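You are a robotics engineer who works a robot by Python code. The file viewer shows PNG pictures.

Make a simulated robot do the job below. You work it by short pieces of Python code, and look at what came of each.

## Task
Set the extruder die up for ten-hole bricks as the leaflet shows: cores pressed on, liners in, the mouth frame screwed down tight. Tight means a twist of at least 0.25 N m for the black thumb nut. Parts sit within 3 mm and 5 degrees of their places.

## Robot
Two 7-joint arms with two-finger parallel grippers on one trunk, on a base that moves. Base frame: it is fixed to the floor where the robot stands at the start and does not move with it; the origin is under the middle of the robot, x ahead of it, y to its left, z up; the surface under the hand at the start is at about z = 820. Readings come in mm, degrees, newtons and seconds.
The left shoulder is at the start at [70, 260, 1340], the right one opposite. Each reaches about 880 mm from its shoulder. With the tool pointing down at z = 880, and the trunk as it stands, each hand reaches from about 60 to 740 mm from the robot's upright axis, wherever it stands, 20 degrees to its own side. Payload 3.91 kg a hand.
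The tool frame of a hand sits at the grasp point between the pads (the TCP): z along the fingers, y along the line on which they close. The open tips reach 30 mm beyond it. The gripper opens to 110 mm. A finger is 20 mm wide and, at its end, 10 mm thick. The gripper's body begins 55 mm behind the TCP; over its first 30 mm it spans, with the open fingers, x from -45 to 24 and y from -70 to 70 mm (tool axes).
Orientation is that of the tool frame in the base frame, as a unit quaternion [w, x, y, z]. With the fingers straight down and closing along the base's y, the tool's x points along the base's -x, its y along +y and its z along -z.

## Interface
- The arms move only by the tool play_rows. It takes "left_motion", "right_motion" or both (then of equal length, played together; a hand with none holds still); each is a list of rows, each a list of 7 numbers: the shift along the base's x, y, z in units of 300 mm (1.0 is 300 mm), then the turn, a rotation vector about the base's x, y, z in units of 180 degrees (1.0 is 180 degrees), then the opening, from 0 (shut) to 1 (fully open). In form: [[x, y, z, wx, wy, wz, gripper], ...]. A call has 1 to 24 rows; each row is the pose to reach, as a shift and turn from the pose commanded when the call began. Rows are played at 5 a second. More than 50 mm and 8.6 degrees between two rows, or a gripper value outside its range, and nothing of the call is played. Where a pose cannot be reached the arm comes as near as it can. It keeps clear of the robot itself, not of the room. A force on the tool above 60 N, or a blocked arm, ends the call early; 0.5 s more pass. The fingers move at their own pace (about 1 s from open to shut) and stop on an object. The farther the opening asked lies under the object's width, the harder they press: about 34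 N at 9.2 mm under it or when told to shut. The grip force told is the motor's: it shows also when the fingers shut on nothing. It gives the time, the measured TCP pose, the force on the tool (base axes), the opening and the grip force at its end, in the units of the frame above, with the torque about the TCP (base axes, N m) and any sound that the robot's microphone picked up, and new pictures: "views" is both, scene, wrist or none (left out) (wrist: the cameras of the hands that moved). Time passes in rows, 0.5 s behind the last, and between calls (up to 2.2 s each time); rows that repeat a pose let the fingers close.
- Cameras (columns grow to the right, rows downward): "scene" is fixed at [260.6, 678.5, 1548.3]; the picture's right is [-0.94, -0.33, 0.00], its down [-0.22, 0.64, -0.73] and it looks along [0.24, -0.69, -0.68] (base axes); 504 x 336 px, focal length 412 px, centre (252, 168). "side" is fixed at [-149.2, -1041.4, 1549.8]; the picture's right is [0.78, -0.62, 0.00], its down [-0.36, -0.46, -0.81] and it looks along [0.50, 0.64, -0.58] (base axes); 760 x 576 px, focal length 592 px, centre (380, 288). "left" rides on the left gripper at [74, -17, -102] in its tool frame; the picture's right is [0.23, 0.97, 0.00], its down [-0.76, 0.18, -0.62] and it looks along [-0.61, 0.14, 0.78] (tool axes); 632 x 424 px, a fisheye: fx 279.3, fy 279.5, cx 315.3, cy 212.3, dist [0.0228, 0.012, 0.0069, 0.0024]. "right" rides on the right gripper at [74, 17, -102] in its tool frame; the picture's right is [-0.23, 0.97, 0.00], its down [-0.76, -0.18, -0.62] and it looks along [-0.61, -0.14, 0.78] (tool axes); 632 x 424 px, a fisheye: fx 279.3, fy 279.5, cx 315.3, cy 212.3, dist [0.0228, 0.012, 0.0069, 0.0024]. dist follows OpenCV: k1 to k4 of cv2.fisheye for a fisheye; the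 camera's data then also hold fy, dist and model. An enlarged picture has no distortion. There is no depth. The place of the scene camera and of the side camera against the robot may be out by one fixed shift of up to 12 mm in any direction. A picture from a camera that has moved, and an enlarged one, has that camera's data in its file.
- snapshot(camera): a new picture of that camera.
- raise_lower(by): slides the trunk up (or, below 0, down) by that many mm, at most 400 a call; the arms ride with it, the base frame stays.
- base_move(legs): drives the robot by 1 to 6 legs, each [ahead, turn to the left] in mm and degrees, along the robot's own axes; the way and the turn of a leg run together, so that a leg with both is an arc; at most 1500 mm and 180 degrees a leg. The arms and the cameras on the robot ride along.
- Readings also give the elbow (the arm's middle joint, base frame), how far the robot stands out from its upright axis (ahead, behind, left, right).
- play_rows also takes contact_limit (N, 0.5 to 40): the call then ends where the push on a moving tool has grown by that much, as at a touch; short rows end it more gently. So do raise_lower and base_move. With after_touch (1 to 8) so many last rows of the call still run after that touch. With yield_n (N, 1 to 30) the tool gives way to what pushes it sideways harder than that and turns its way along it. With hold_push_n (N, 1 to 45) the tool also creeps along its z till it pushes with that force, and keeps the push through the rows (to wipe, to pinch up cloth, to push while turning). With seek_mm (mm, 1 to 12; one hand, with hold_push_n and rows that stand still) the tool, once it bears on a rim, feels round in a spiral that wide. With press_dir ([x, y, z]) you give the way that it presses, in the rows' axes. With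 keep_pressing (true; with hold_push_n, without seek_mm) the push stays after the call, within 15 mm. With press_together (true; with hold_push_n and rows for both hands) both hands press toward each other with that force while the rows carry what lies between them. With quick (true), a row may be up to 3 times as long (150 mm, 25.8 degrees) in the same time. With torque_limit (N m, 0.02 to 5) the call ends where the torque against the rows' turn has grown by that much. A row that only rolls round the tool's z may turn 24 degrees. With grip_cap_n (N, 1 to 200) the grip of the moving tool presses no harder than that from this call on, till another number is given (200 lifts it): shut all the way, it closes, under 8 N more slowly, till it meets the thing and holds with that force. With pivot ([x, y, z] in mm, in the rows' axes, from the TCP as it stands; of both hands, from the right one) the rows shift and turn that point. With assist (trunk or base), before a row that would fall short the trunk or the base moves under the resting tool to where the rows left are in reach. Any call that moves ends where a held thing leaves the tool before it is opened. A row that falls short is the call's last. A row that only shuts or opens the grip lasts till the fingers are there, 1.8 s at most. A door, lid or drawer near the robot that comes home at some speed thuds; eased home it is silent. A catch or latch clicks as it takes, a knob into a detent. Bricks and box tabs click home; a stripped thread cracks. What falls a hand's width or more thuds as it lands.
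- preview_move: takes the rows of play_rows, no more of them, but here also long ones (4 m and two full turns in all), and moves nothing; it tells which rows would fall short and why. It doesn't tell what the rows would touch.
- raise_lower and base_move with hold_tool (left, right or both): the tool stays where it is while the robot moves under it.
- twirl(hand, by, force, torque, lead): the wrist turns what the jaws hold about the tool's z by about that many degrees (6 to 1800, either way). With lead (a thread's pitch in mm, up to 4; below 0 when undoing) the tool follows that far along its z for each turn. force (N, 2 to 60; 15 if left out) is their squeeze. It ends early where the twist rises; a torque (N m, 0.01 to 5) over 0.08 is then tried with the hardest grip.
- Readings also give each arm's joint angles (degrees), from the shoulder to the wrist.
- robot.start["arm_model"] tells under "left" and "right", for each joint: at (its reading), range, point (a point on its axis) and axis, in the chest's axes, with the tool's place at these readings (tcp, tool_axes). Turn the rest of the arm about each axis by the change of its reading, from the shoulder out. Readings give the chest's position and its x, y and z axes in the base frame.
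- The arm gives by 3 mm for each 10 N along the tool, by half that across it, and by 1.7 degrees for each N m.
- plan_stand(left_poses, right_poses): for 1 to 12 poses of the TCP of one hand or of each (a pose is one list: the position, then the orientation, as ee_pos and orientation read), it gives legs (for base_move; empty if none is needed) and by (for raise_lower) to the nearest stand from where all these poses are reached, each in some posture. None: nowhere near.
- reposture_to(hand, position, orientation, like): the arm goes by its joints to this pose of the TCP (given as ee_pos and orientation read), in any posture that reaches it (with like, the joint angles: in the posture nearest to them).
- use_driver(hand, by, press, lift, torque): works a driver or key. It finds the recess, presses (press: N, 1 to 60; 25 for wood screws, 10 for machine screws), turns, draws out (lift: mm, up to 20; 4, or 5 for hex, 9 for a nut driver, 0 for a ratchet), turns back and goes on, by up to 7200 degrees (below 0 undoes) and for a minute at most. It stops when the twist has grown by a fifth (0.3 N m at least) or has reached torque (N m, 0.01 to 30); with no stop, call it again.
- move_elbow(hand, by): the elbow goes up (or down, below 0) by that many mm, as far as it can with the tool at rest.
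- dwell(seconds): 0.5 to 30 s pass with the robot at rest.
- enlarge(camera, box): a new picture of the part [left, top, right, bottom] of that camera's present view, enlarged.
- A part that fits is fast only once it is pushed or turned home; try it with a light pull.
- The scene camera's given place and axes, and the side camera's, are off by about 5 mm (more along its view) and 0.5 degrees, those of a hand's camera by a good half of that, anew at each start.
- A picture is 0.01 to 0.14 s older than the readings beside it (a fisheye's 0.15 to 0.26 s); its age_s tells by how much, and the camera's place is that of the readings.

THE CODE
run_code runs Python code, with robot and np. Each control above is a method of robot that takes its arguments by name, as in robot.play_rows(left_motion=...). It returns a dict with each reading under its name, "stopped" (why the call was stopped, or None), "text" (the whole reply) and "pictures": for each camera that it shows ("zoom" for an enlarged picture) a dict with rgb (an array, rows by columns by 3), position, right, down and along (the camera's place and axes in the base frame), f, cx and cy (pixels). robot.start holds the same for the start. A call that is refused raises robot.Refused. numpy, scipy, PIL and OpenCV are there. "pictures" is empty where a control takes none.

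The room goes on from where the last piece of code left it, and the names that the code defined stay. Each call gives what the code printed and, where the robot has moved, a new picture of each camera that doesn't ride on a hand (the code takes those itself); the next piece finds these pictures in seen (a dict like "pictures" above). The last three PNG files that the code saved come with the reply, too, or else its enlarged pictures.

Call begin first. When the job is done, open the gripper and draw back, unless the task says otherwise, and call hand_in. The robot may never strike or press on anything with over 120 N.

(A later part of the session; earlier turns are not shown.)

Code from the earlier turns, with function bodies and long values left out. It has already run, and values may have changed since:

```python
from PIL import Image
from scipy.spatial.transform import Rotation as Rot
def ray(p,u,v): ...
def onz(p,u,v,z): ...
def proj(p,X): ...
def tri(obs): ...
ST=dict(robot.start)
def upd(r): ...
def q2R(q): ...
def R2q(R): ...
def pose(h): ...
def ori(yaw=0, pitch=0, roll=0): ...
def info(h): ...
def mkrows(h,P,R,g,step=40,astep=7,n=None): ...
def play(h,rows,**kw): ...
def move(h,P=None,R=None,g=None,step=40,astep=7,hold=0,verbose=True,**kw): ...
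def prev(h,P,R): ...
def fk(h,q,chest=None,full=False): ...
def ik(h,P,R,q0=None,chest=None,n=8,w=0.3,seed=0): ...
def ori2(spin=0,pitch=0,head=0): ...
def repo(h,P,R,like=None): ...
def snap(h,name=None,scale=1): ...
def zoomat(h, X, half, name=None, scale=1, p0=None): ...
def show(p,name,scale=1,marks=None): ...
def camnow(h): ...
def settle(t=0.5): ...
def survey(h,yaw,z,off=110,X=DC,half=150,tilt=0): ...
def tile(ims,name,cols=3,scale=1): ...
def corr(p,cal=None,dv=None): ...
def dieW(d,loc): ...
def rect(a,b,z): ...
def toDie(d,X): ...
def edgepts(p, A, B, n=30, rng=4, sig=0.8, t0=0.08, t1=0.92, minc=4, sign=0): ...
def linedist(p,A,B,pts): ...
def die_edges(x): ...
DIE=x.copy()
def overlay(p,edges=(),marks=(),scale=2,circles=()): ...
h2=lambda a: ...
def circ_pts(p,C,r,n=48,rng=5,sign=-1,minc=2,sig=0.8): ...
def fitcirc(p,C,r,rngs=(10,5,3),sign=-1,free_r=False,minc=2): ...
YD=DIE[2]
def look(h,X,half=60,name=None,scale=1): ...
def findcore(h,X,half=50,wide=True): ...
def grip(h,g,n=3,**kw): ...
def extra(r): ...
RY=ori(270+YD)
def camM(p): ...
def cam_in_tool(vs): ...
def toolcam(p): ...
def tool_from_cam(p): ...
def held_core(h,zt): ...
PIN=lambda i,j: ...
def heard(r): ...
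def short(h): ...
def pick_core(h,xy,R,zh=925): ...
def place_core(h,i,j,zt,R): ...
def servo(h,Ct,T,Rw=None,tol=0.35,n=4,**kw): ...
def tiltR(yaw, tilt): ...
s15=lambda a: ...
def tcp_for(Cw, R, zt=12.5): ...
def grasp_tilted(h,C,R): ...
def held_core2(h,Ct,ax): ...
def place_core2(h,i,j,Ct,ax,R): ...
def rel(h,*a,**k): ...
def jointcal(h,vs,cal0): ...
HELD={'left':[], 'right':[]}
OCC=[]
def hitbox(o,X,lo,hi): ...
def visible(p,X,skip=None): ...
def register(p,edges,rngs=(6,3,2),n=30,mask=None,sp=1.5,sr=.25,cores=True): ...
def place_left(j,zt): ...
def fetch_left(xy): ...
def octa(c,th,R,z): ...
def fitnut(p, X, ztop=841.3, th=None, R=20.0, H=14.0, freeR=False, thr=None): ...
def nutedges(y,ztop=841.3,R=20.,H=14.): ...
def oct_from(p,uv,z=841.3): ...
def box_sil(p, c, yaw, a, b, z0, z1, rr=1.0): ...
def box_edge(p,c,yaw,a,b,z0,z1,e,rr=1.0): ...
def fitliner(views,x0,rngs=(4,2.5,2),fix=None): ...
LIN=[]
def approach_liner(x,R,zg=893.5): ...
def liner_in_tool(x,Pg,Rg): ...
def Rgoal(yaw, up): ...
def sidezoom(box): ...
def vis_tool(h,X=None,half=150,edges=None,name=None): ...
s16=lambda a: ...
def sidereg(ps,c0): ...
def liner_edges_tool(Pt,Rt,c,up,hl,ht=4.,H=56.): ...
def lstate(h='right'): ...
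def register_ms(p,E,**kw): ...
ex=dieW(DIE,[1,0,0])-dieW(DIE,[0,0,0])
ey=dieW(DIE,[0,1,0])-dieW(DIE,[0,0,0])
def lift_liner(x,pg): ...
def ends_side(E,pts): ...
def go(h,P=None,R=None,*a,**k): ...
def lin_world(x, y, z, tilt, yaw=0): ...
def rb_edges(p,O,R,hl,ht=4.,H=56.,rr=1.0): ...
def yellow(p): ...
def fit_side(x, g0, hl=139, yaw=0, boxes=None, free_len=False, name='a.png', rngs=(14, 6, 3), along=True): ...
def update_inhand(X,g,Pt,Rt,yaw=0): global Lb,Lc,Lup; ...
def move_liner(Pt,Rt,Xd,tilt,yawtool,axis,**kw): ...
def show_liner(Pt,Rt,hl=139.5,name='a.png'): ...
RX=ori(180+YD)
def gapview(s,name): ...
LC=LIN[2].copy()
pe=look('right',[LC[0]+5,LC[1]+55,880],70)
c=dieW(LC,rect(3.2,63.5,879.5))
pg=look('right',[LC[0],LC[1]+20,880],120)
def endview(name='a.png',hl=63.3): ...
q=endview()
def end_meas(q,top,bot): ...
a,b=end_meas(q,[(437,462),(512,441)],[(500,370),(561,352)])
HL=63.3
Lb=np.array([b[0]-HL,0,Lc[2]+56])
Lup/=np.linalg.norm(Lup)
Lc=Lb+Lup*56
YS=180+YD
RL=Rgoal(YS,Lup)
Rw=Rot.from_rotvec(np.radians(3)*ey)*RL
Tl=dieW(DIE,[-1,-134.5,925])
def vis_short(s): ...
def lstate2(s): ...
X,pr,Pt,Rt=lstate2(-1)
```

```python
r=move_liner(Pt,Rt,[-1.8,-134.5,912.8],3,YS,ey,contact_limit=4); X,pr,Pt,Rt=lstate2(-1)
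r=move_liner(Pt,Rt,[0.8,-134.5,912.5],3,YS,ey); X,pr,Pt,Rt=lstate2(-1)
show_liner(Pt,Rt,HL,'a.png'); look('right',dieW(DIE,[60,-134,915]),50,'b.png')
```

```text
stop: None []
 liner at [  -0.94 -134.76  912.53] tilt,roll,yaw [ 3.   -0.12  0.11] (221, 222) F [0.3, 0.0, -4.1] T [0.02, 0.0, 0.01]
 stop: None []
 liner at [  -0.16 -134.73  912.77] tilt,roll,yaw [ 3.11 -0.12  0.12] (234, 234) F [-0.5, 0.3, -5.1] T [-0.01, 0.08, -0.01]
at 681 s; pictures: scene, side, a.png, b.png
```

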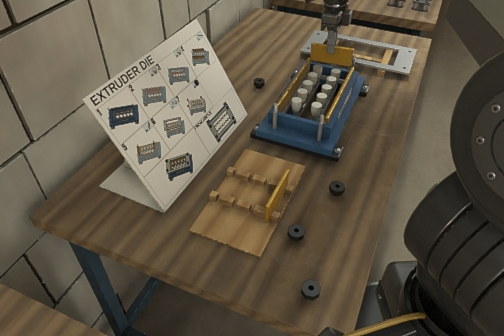

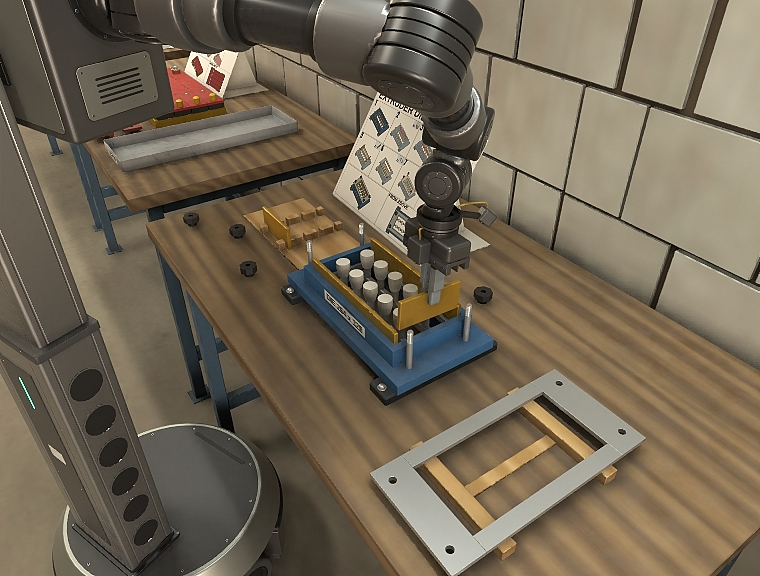

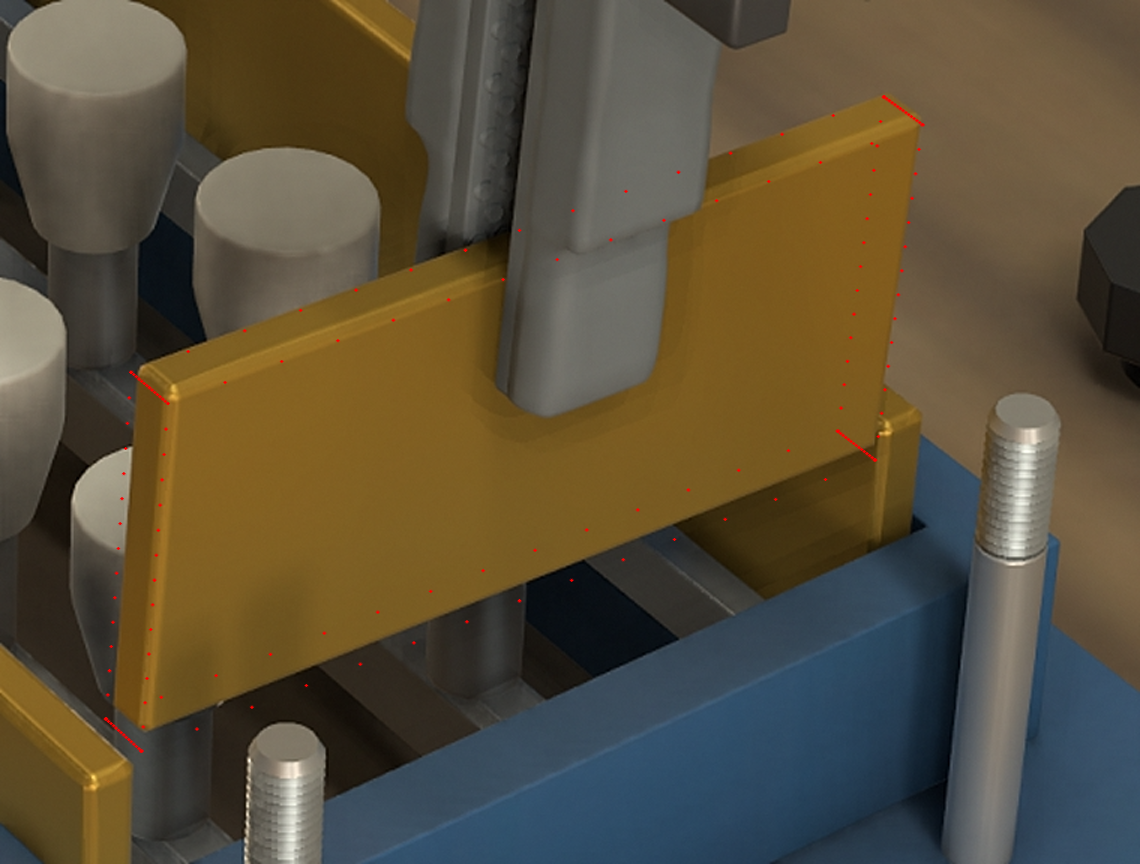

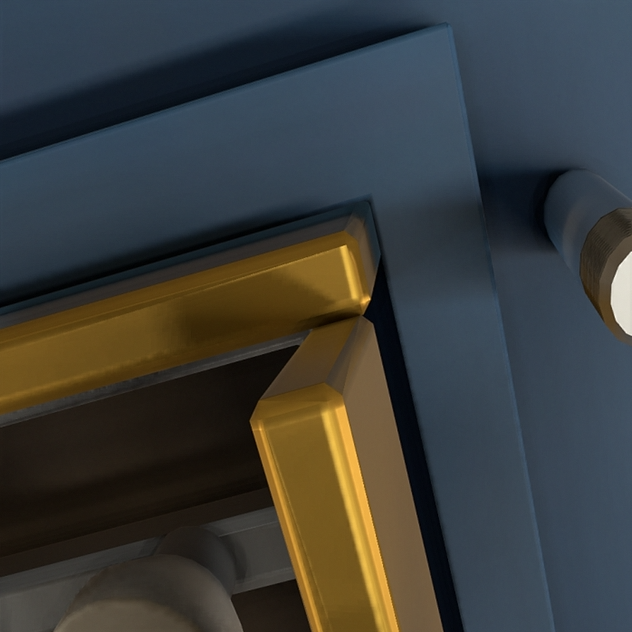

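```python
r=move_liner(Pt,Rt,[-0.5,-134.7,903],0.5,YS,ey,contact_limit=5); X,pr,Pt,Rt=lstate2(-1)
show_liner(Pt,Rt,HL,'a.png')
if not r['stopped']:
    r=move_liner(Pt,Rt,[-0.5,-134.7,880],0,YS,ey,contact_limit=5); X,pr,Pt,Rt=lstate2(-1)
    show_liner(Pt,Rt,HL,'b.png')
```

```text
stop: None []
 liner at [  -0.62 -134.39  902.85] tilt,roll,yaw [ 0.47  0.12 -0.07] (196, 198) F [-0.7, -0.9, -5.4] T [0.0, -0.01, -0.03]
 stop: None []
 liner at [  -0.2  -134.96  880.95] tilt,roll,yaw [-0.22 -0.1  -0.09] (141, 144) F [-0.4, -0.1, -4.6] T [-0.03, 0.0, 0.01]
at 686 s; pictures: scene, side, a.png, b.png
```

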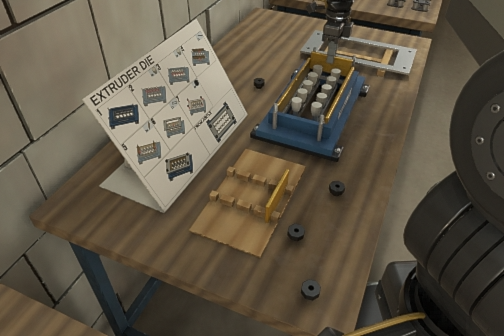

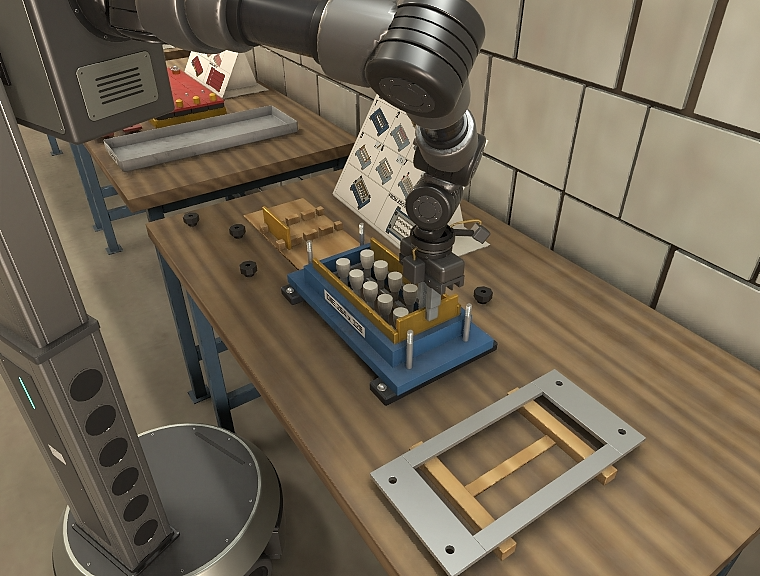

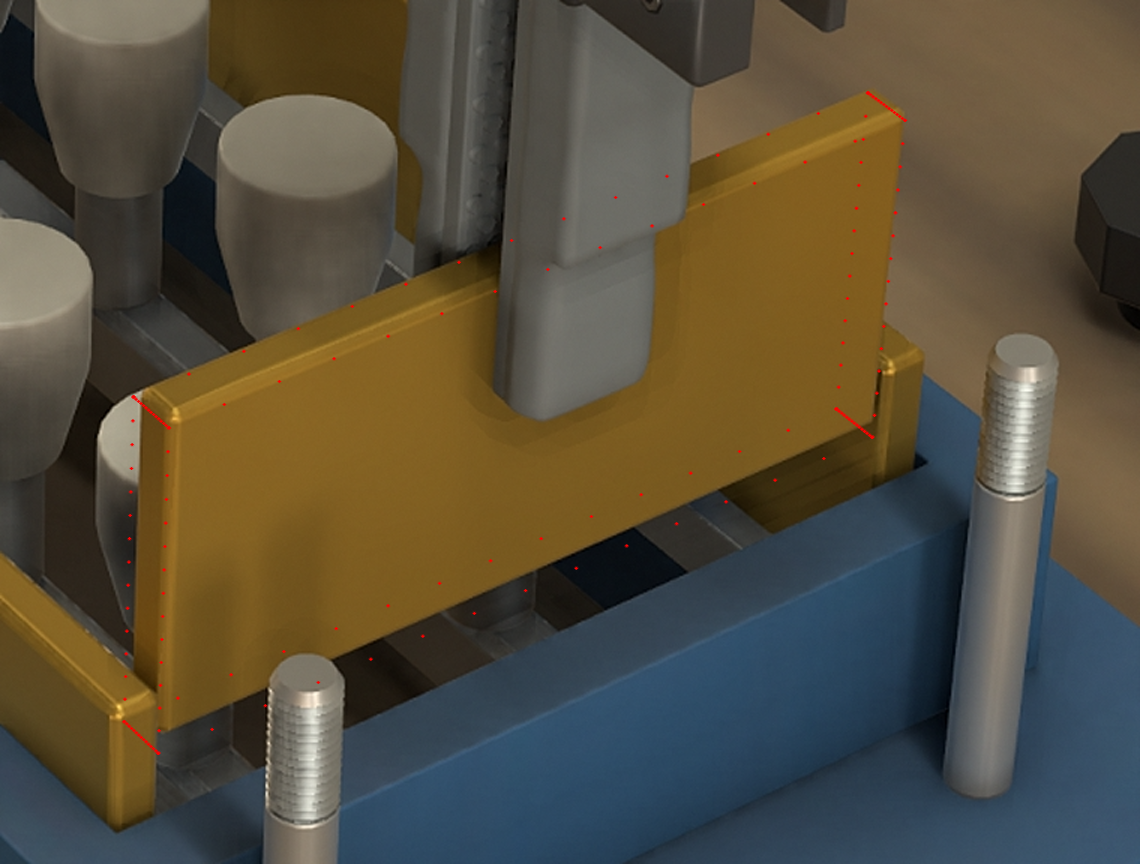

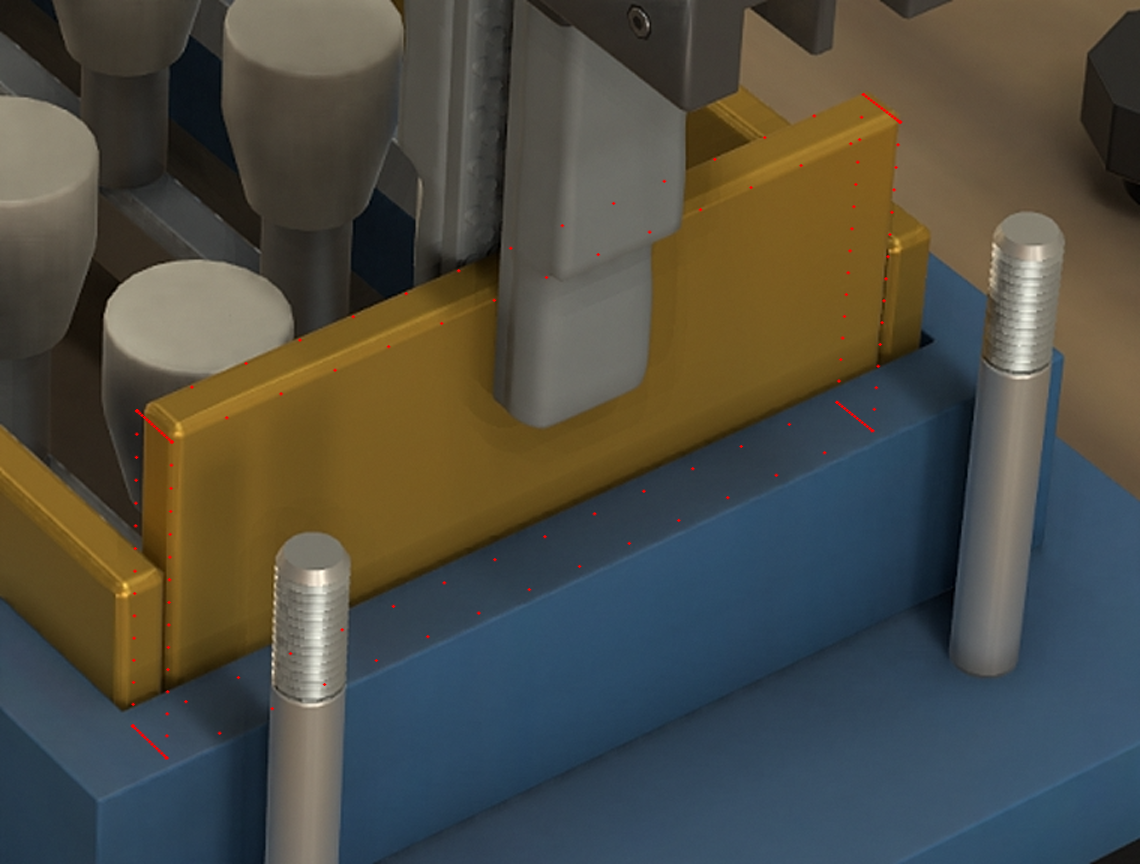

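```python
def finish_short(s,Pt,Rt):
    r=move_liner(Pt,Rt,[-0.3,s*136.5,877],0,YS,ey); X,pr,Pt,Rt=lstate2(s)
    r=rel('right',[0,0,-24],step=2,hold=0,contact_limit=6); print(r['stopped'],heard(r)); settle(); X,pr,Pt,Rt=lstate2(s)
    show_liner(Pt,Rt,HL,'a.png')
    assert X[2]<860.5
    r=rel('right',ey*s*.5+[0,0,-1.5],step=1); X,pr,Pt,Rt=lstate2(s)
    r=grip('right',0.18); print(info('right'))
    rel('right',[0,0,30],step=6); rel('right',[0,0,50],step=15); HELD['right']=[]
    OCC.append(((-64,min(s*131.5,s*140.5),858),(64,max(s*131.5,s*140.5),915)))
    ps=sidezoom([295,215,475,375]); show(ps,'b.png',1.6)
finish_short(-1,Pt,Rt)
```

```text
stop: None []
 liner at [  -0.52 -136.04  876.02] tilt,roll,yaw [-0.25 -0.04 -0.07] (128, 130) F [0.1, 0.4, -4.6] T [0.0, -0.01, 0.05]
stopped in row 12 (right hand): the force on the tool changed by as much as was asked; the commanded pose now lies on the row's line, as far along as the tool got []
 liner at [  -0.63 -136.14  857.18] tilt,roll,yaw [ 0.17 -0.05 -0.01] (105, 105) F [-0.1, 0.7, -4.6] T [0.0, 0.03, 0.02]
 liner at [  -0.11 -136.19  856.94] tilt,roll,yaw [0.1  0.09 0.13] (103, 103) F [-0.6, 2.9, 3.8] T [0.04, 0.15, -0.03]
right p=[ 411.6 -479.8  925.9] ypr=[175.4,0.1,-0.1] F=[-0.1, 0.1, 0.8] T=[0.01, 0.01, 0.0] w=19.7 gf=0.1 stop=None t=693.7
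at 697 s; pictures: scene, side, a.png, b.png
```

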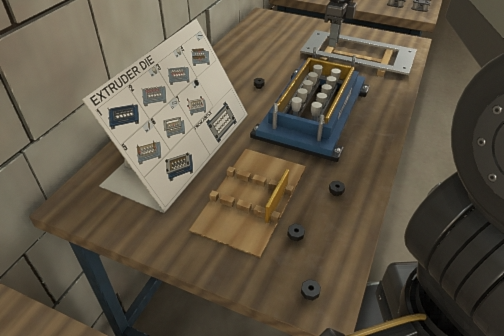

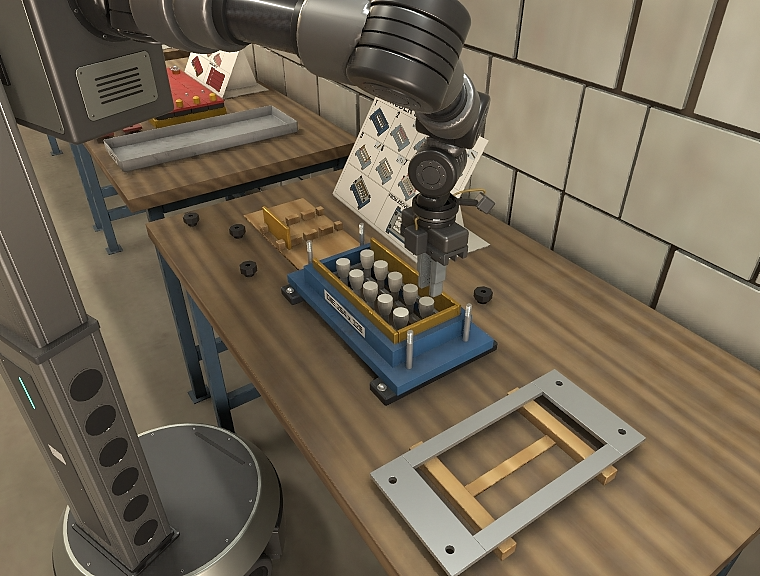

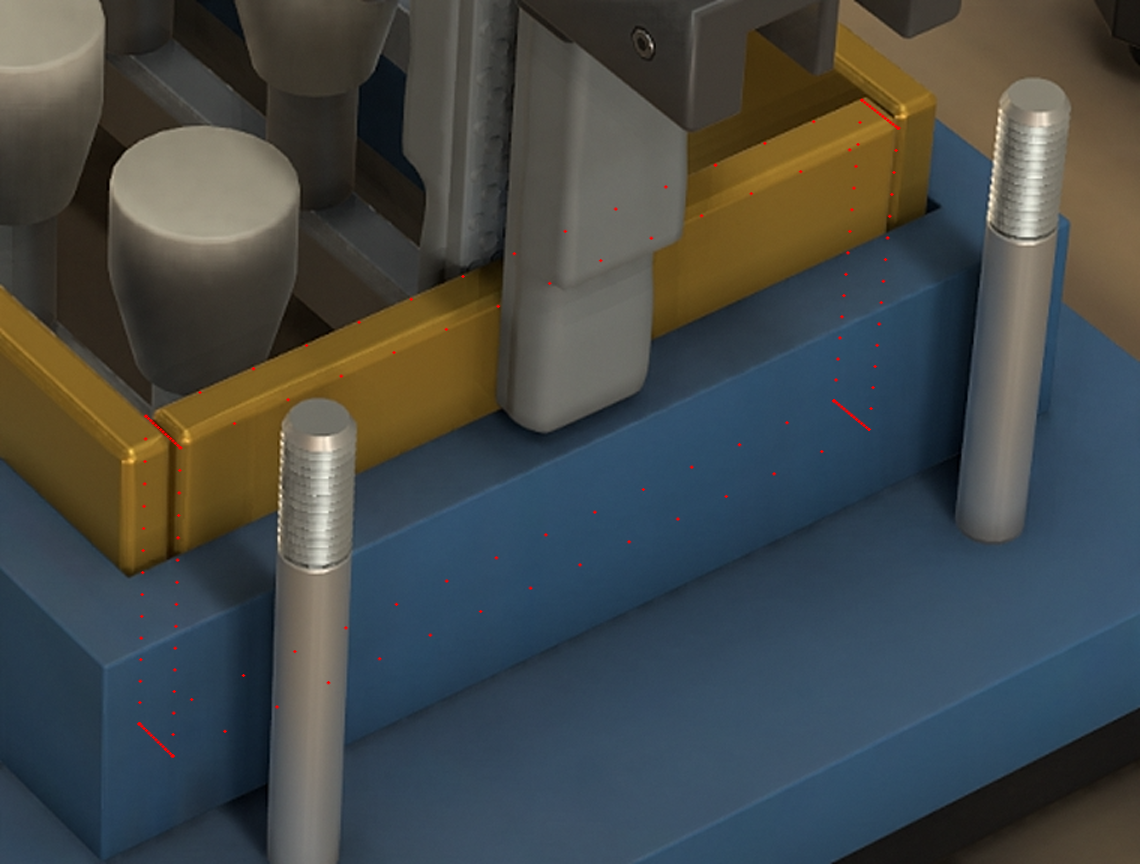

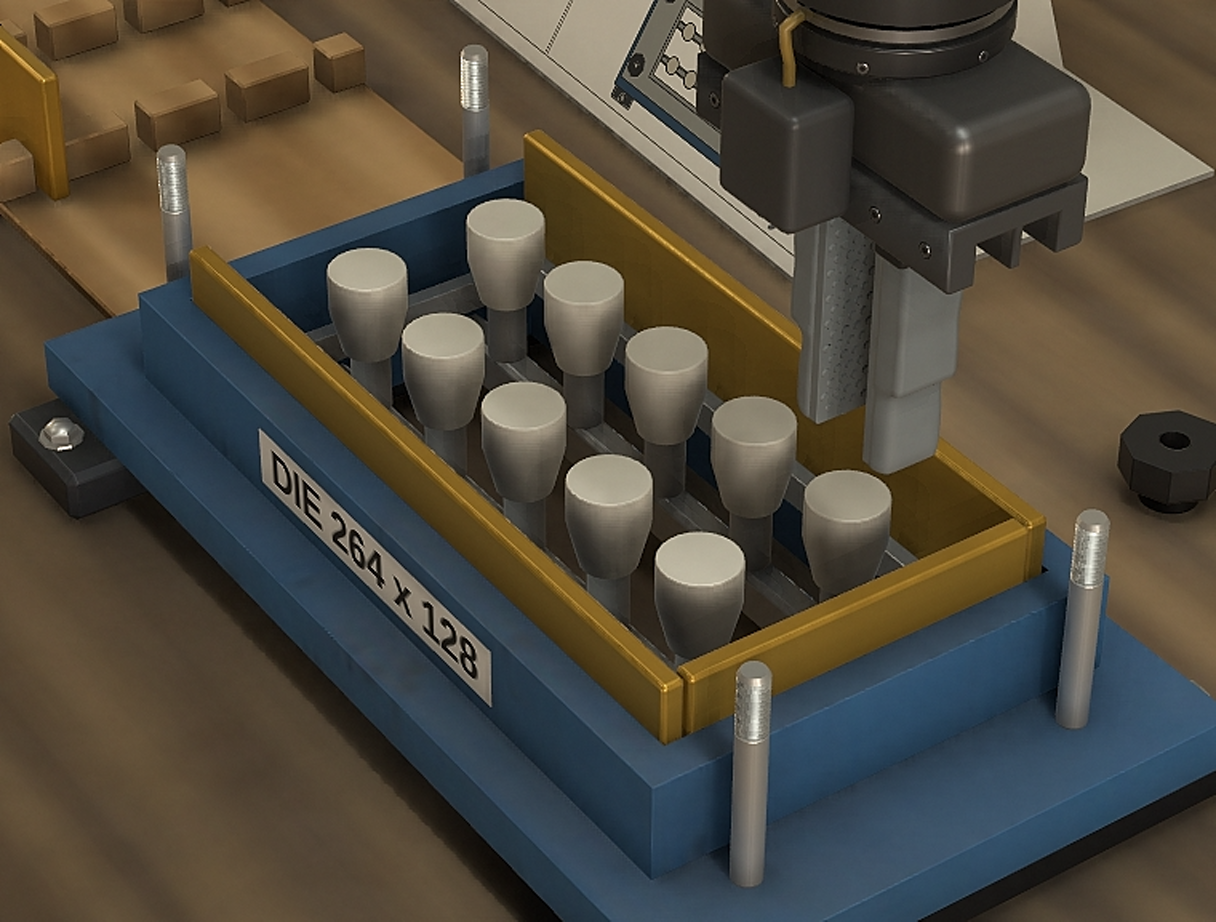

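```python
go('right',[440,-330,1015],RX,g=.27,verbose=False)
go('right',[440,-50,1010],ori(230),verbose=False); go('right',[421,48,1000],RY,verbose=False)
LD=LIN[3].copy(); LD[0]+=.3; LD[1]+=.5
pg=approach_liner(LD,ori(270+LD[2]))
```

```text
every row is in reach
  d [ -2.35   0.58 -42.54] [-0.41 -0.   -0.49]
  d [ -0.57   0.94 -23.63] [0.07 0.06 0.05]
  d [ 2.48  0.53 -1.15] [0.14 0.22 0.08]
  d [ 0.3   0.05 -0.16] [ 0.3  -0.29  0.02]
 at [-0.3  -0.05  0.16] [ 0.3  -0.29  0.02]
at 710 s; pictures: scene, side, a.png
```

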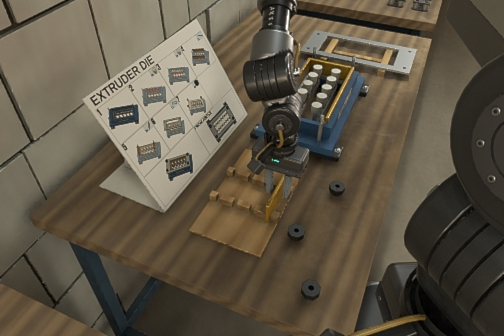

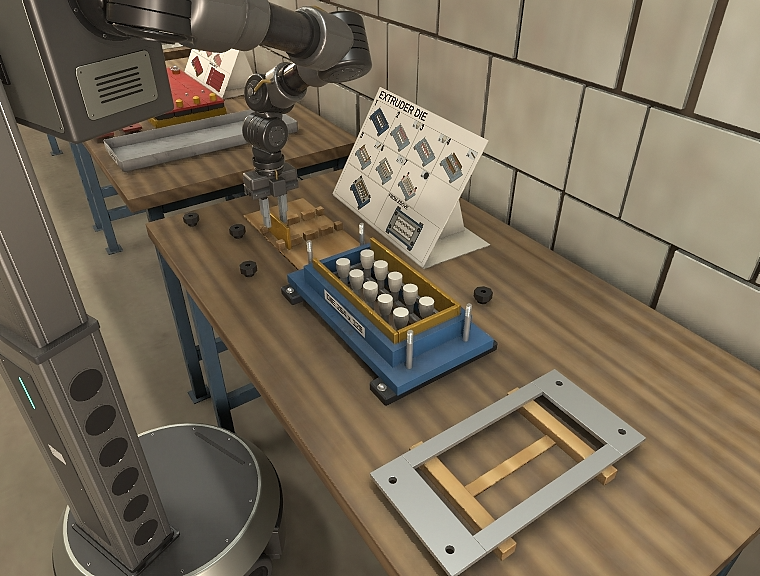

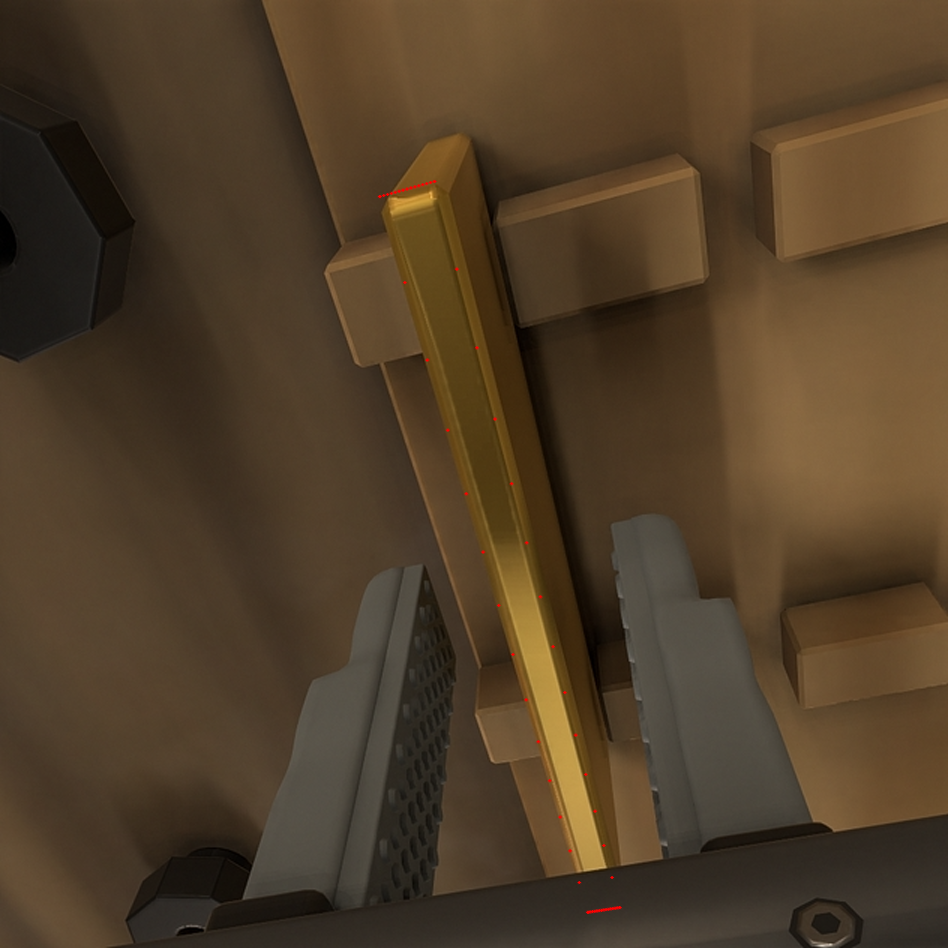

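```python
Lc,Lup=lift_liner(LD,pg); Lb=Lc-Lup*56; print(Lc,Lup)
HELD['right']=[((-66,-5.5,10),(66,5.5,73))]
q=endview()
```

```text
right p=[420.3  49.5 895.7] ypr=[-94.8,0.3,-0.3] F=[1.2, -0.1, 0.3] T=[-0.32, -0.01, 0.01] w=7.6 gf=34.1 stop=None t=711.6
p=[420.   49.3 918.3] F=[-0.3, 0.4, -4.3] w=7.6 gf=34.0 t=714.0 []
p=[ 420.3   47.5 1035.7] F=[-0.4, -0.3, -5.3] w=7.6 gf=34.2 t=716.6 []
[ 0.16  0.   14.16] [-0.01  0.   -1.  ]
at 717 s; pictures: scene, side, a.png
```

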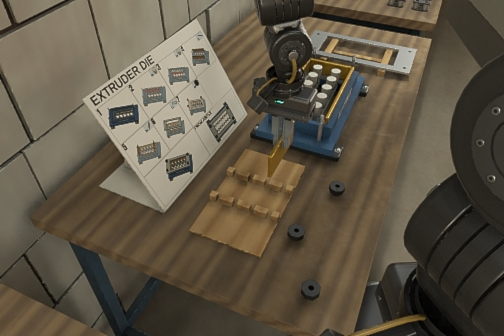

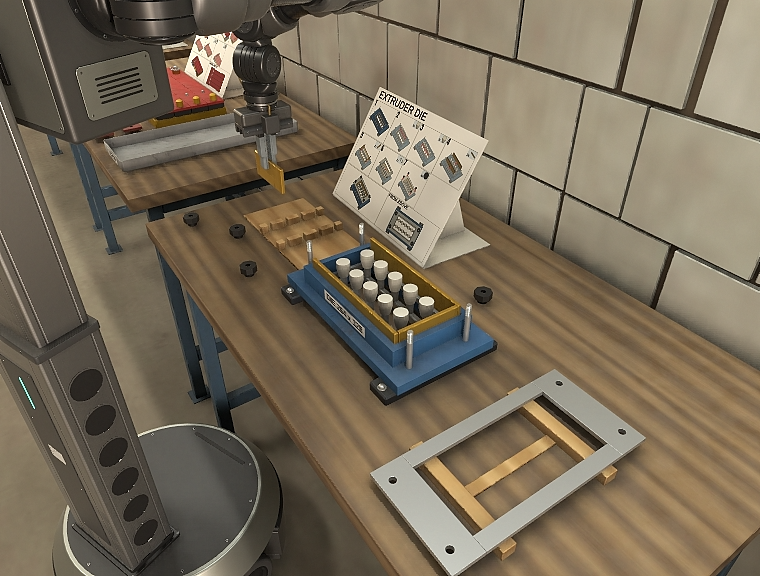

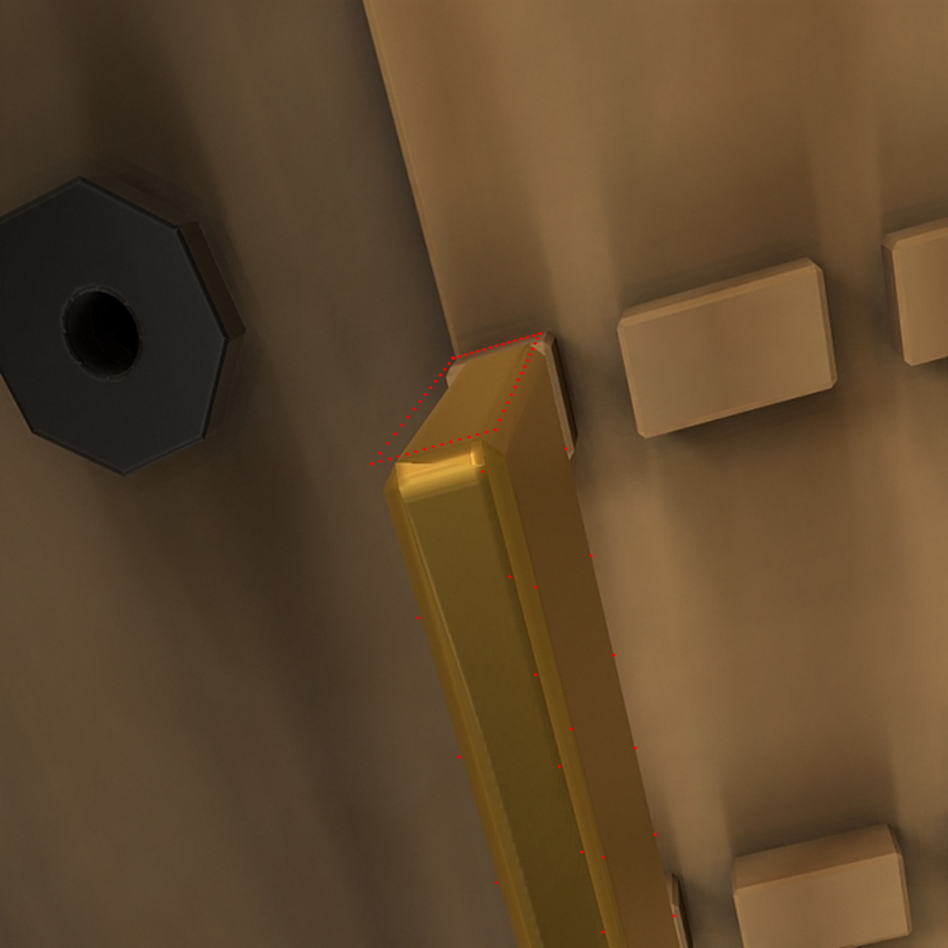

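```python
a,b=end_meas(q,[(403,458),(479,438)],[(469,362),(531,344)])
Lb=np.array([b[0]-HL,0,Lc[2]+56]); Lup=(a-b)*[1,0,1]; Lup/=np.linalg.norm(Lup); Lc=Lb+Lup*56; print(Lb,Lup)
RL=Rgoal(YS,Lup); Rw=Rot.from_rotvec(np.radians(3)*ey)*RL
go('right',[440,-80,1030],ori(220),step=30)
Tl=dieW(DIE,[-1,134.5,927])
t=prev('right',Tl+[0,0,33]-Rw.apply(Lb),Rw); print(t); assert 'every' in t
go('right',Tl+[0,0,33]-Rw.apply(Lb),Rw,step=25); print(ST['right_joint angles'])
go('right',Tl-Rw.apply(Lb),Rw,step=10)
X,pr,Pt,Rt=lstate2(1)
r=move_liner(Pt,Rt,[-1.8,134.3,920],3,YS,ey); X,pr,Pt,Rt=lstate2(1)
r=move_liner(Pt,Rt,[-1.8,134.3,912.6],3,YS,ey,contact_limit=4); X,pr,Pt,Rt=lstate2(1)
r=move_liner(Pt,Rt,[0.9,134.3,912.3],3,YS,ey); X,pr,Pt,Rt=lstate2(1)
show_liner(Pt,Rt,HL,'a.png'); p_=look('right',dieW(DIE,[60,134,915]),50,'b.png')
```

```text
end top [63.09  0.25 15.36] bottom [63.21  0.26 68.96]
[-0.09  0.   70.16] [-0. -0. -1.]
right p=[ 438.9  -77.8 1027.6] ypr=[-140.0,-0.3,-0.0] F=[-0.4, -0.3, -4.5] T=[0.02, -0.01, -0.03] w=7.6 gf=34.2 stop=None t=719.2
every row is in reach
right p=[ 436.2 -209.6 1032.1] ypr=[175.3,3.0,0.4] F=[-0.3, -0.6, -5.8] T=[0.02, -0.01, -0.05] w=7.6 gf=34.3 stop=None t=722.0
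[87.3, 52.6, -115.8, 128.4, -68.4, -15.3, 4.4]
right p=[ 437.1 -208.8  994.8] ypr=[175.3,3.2,-0.2] F=[-0.4, -0.8, -4.9] T=[-0.04, 0.01, 0.0] w=7.6 gf=34.2 stop=None t=723.8
 liner at [ -1.35 135.42 924.74] tilt,roll,yaw [ 3.14  0.18 -0.06] (147, 165) F [-0.4, -0.8, -4.9] T [-0.04, 0.01, 0.0]
 stop: None []
 liner at [ -2.39 134.32 920.95] tilt,roll,yaw [ 3.04  0.14 -0.08] (143, 165) F [0.3, 0.6, -5.3] T [0.01, 0.01, -0.02]
 stop: None []
 liner at [ -1.01 133.19 911.79] tilt,roll,yaw [3.1  0.15 0.4 ] (129, 150) F [0.2, 0.7, -4.4] T [0.01, -0.02, 0.03]
 stop: None []
 liner at [  0.71 133.31 912.15] tilt,roll,yaw [ 3.09 -0.35 -0.12] (132, 150) F [-2.6, -1.3, -3.8] T [-0.06, 0.13, -0.03]
at 728 s; pictures: scene, side, a.png, b.png
```

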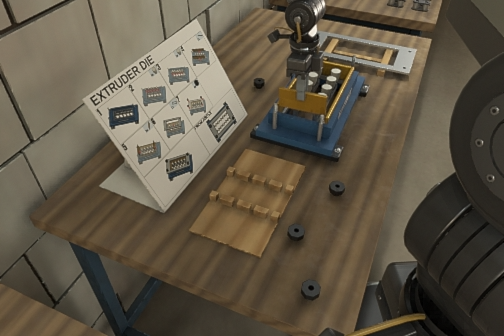

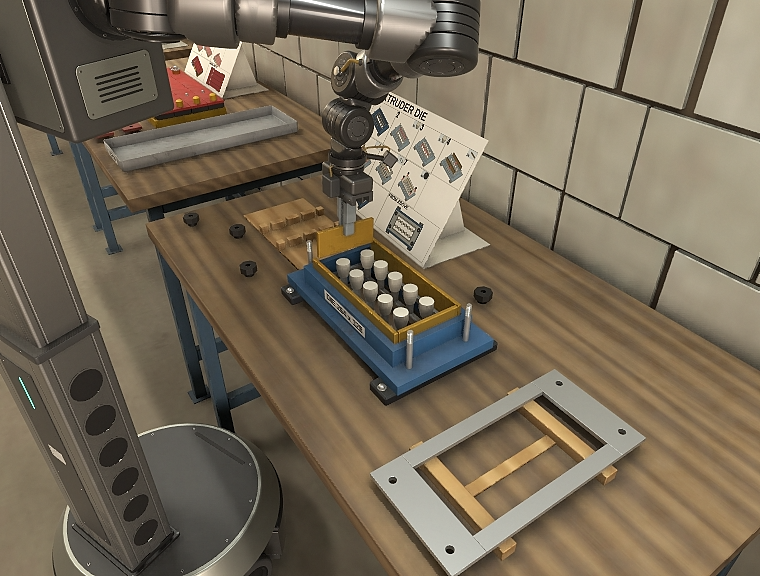

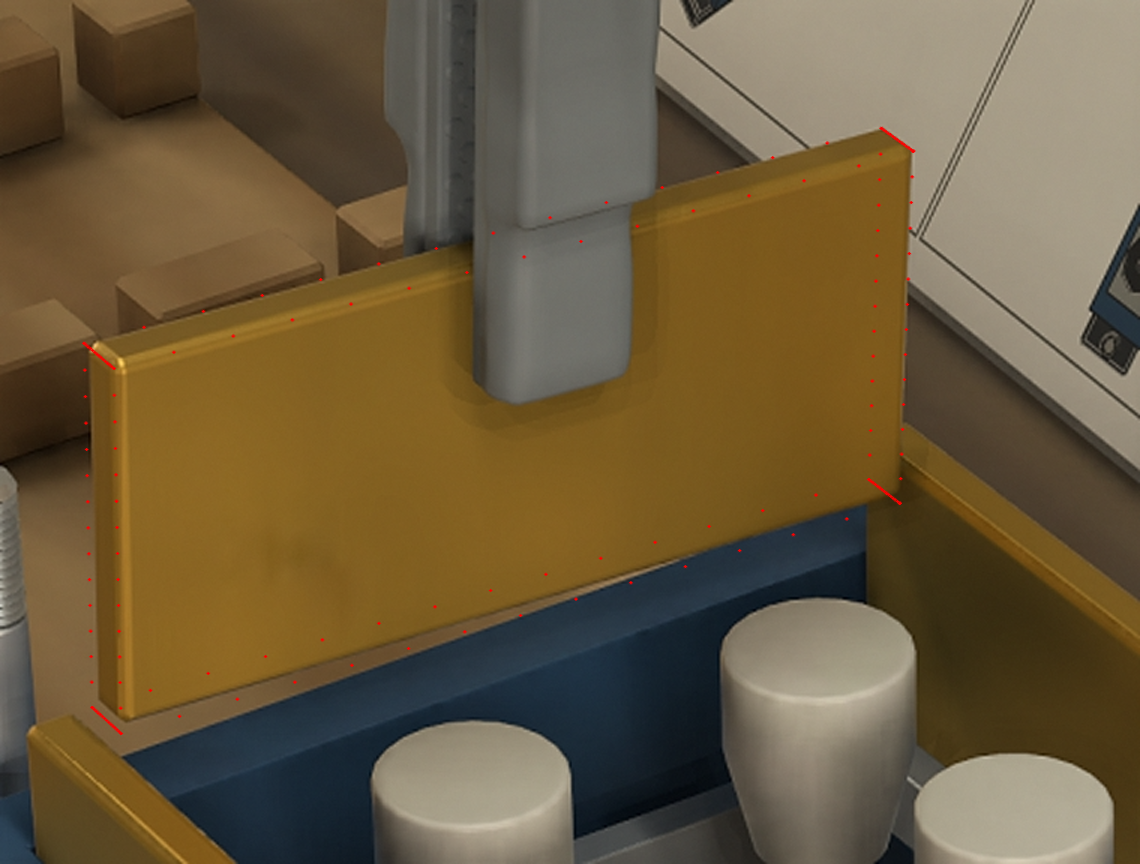

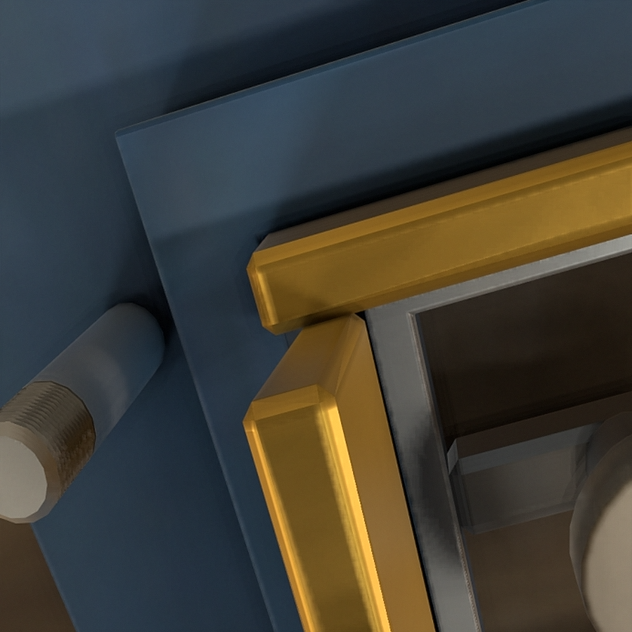

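```python
r=move_liner(Pt,Rt,[0,134.3,903],0.5,YS,ey,contact_limit=5); X,pr,Pt,Rt=lstate2(1)
show_liner(Pt,Rt,HL,'c.png'); assert not r['stopped']
r=move_liner(Pt,Rt,[-0.2,134.5,880],0,YS,ey,contact_limit=5); X,pr,Pt,Rt=lstate2(1)
show_liner(Pt,Rt,HL,'c.png'); assert not r['stopped']
finish_short(1,Pt,Rt)
```

```text
stop: None []
 liner at [ -0.2  136.02 902.99] tilt,roll,yaw [ 0.65  0.15 -0.19] (124, 142) F [0.9, -0.4, -4.5] T [0.0, 0.01, -0.01]
 stop: None []
 liner at [ -0.48 134.   880.85] tilt,roll,yaw [-0.36  0.09  0.31] (108, 125) F [-0.3, 0.2, -6.0] T [0.0, -0.02, 0.0]
 stop: None []
 liner at [ -0.09 135.4  876.21] tilt,roll,yaw [ 0.07 -0.06 -0.19] (99, 114) F [0.2, 0.9, -3.9] T [-0.03, 0.04, -0.02]
stopped in row 11 (right hand): the force on the tool changed by as much as was asked; the commanded pose now lies on the row's line, as far along as the tool got []
 liner at [  0.65 136.3  858.45] tilt,roll,yaw [ 0.05 -0.22 -0.02] (74, 86) F [0.1, -2.9, -3.6] T [-0.14, 0.01, 0.11]
 liner at [ -0.04 136.36 858.18] tilt,roll,yaw [ 0.27 -0.14 -0.01] (74, 86) F [0.2, -3.0, 0.8] T [-0.08, 0.23, 0.11]
right p=[ 434.5 -208.   928.4] ypr=[175.3,0.1,-0.1] F=[-0.7, -0.1, -0.2] T=[-0.02, 0.02, -0.02] w=19.6 gf=0.0 stop=None t=740.0
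at 744 s; pictures: scene, side, c.png, a.png, b.png
```

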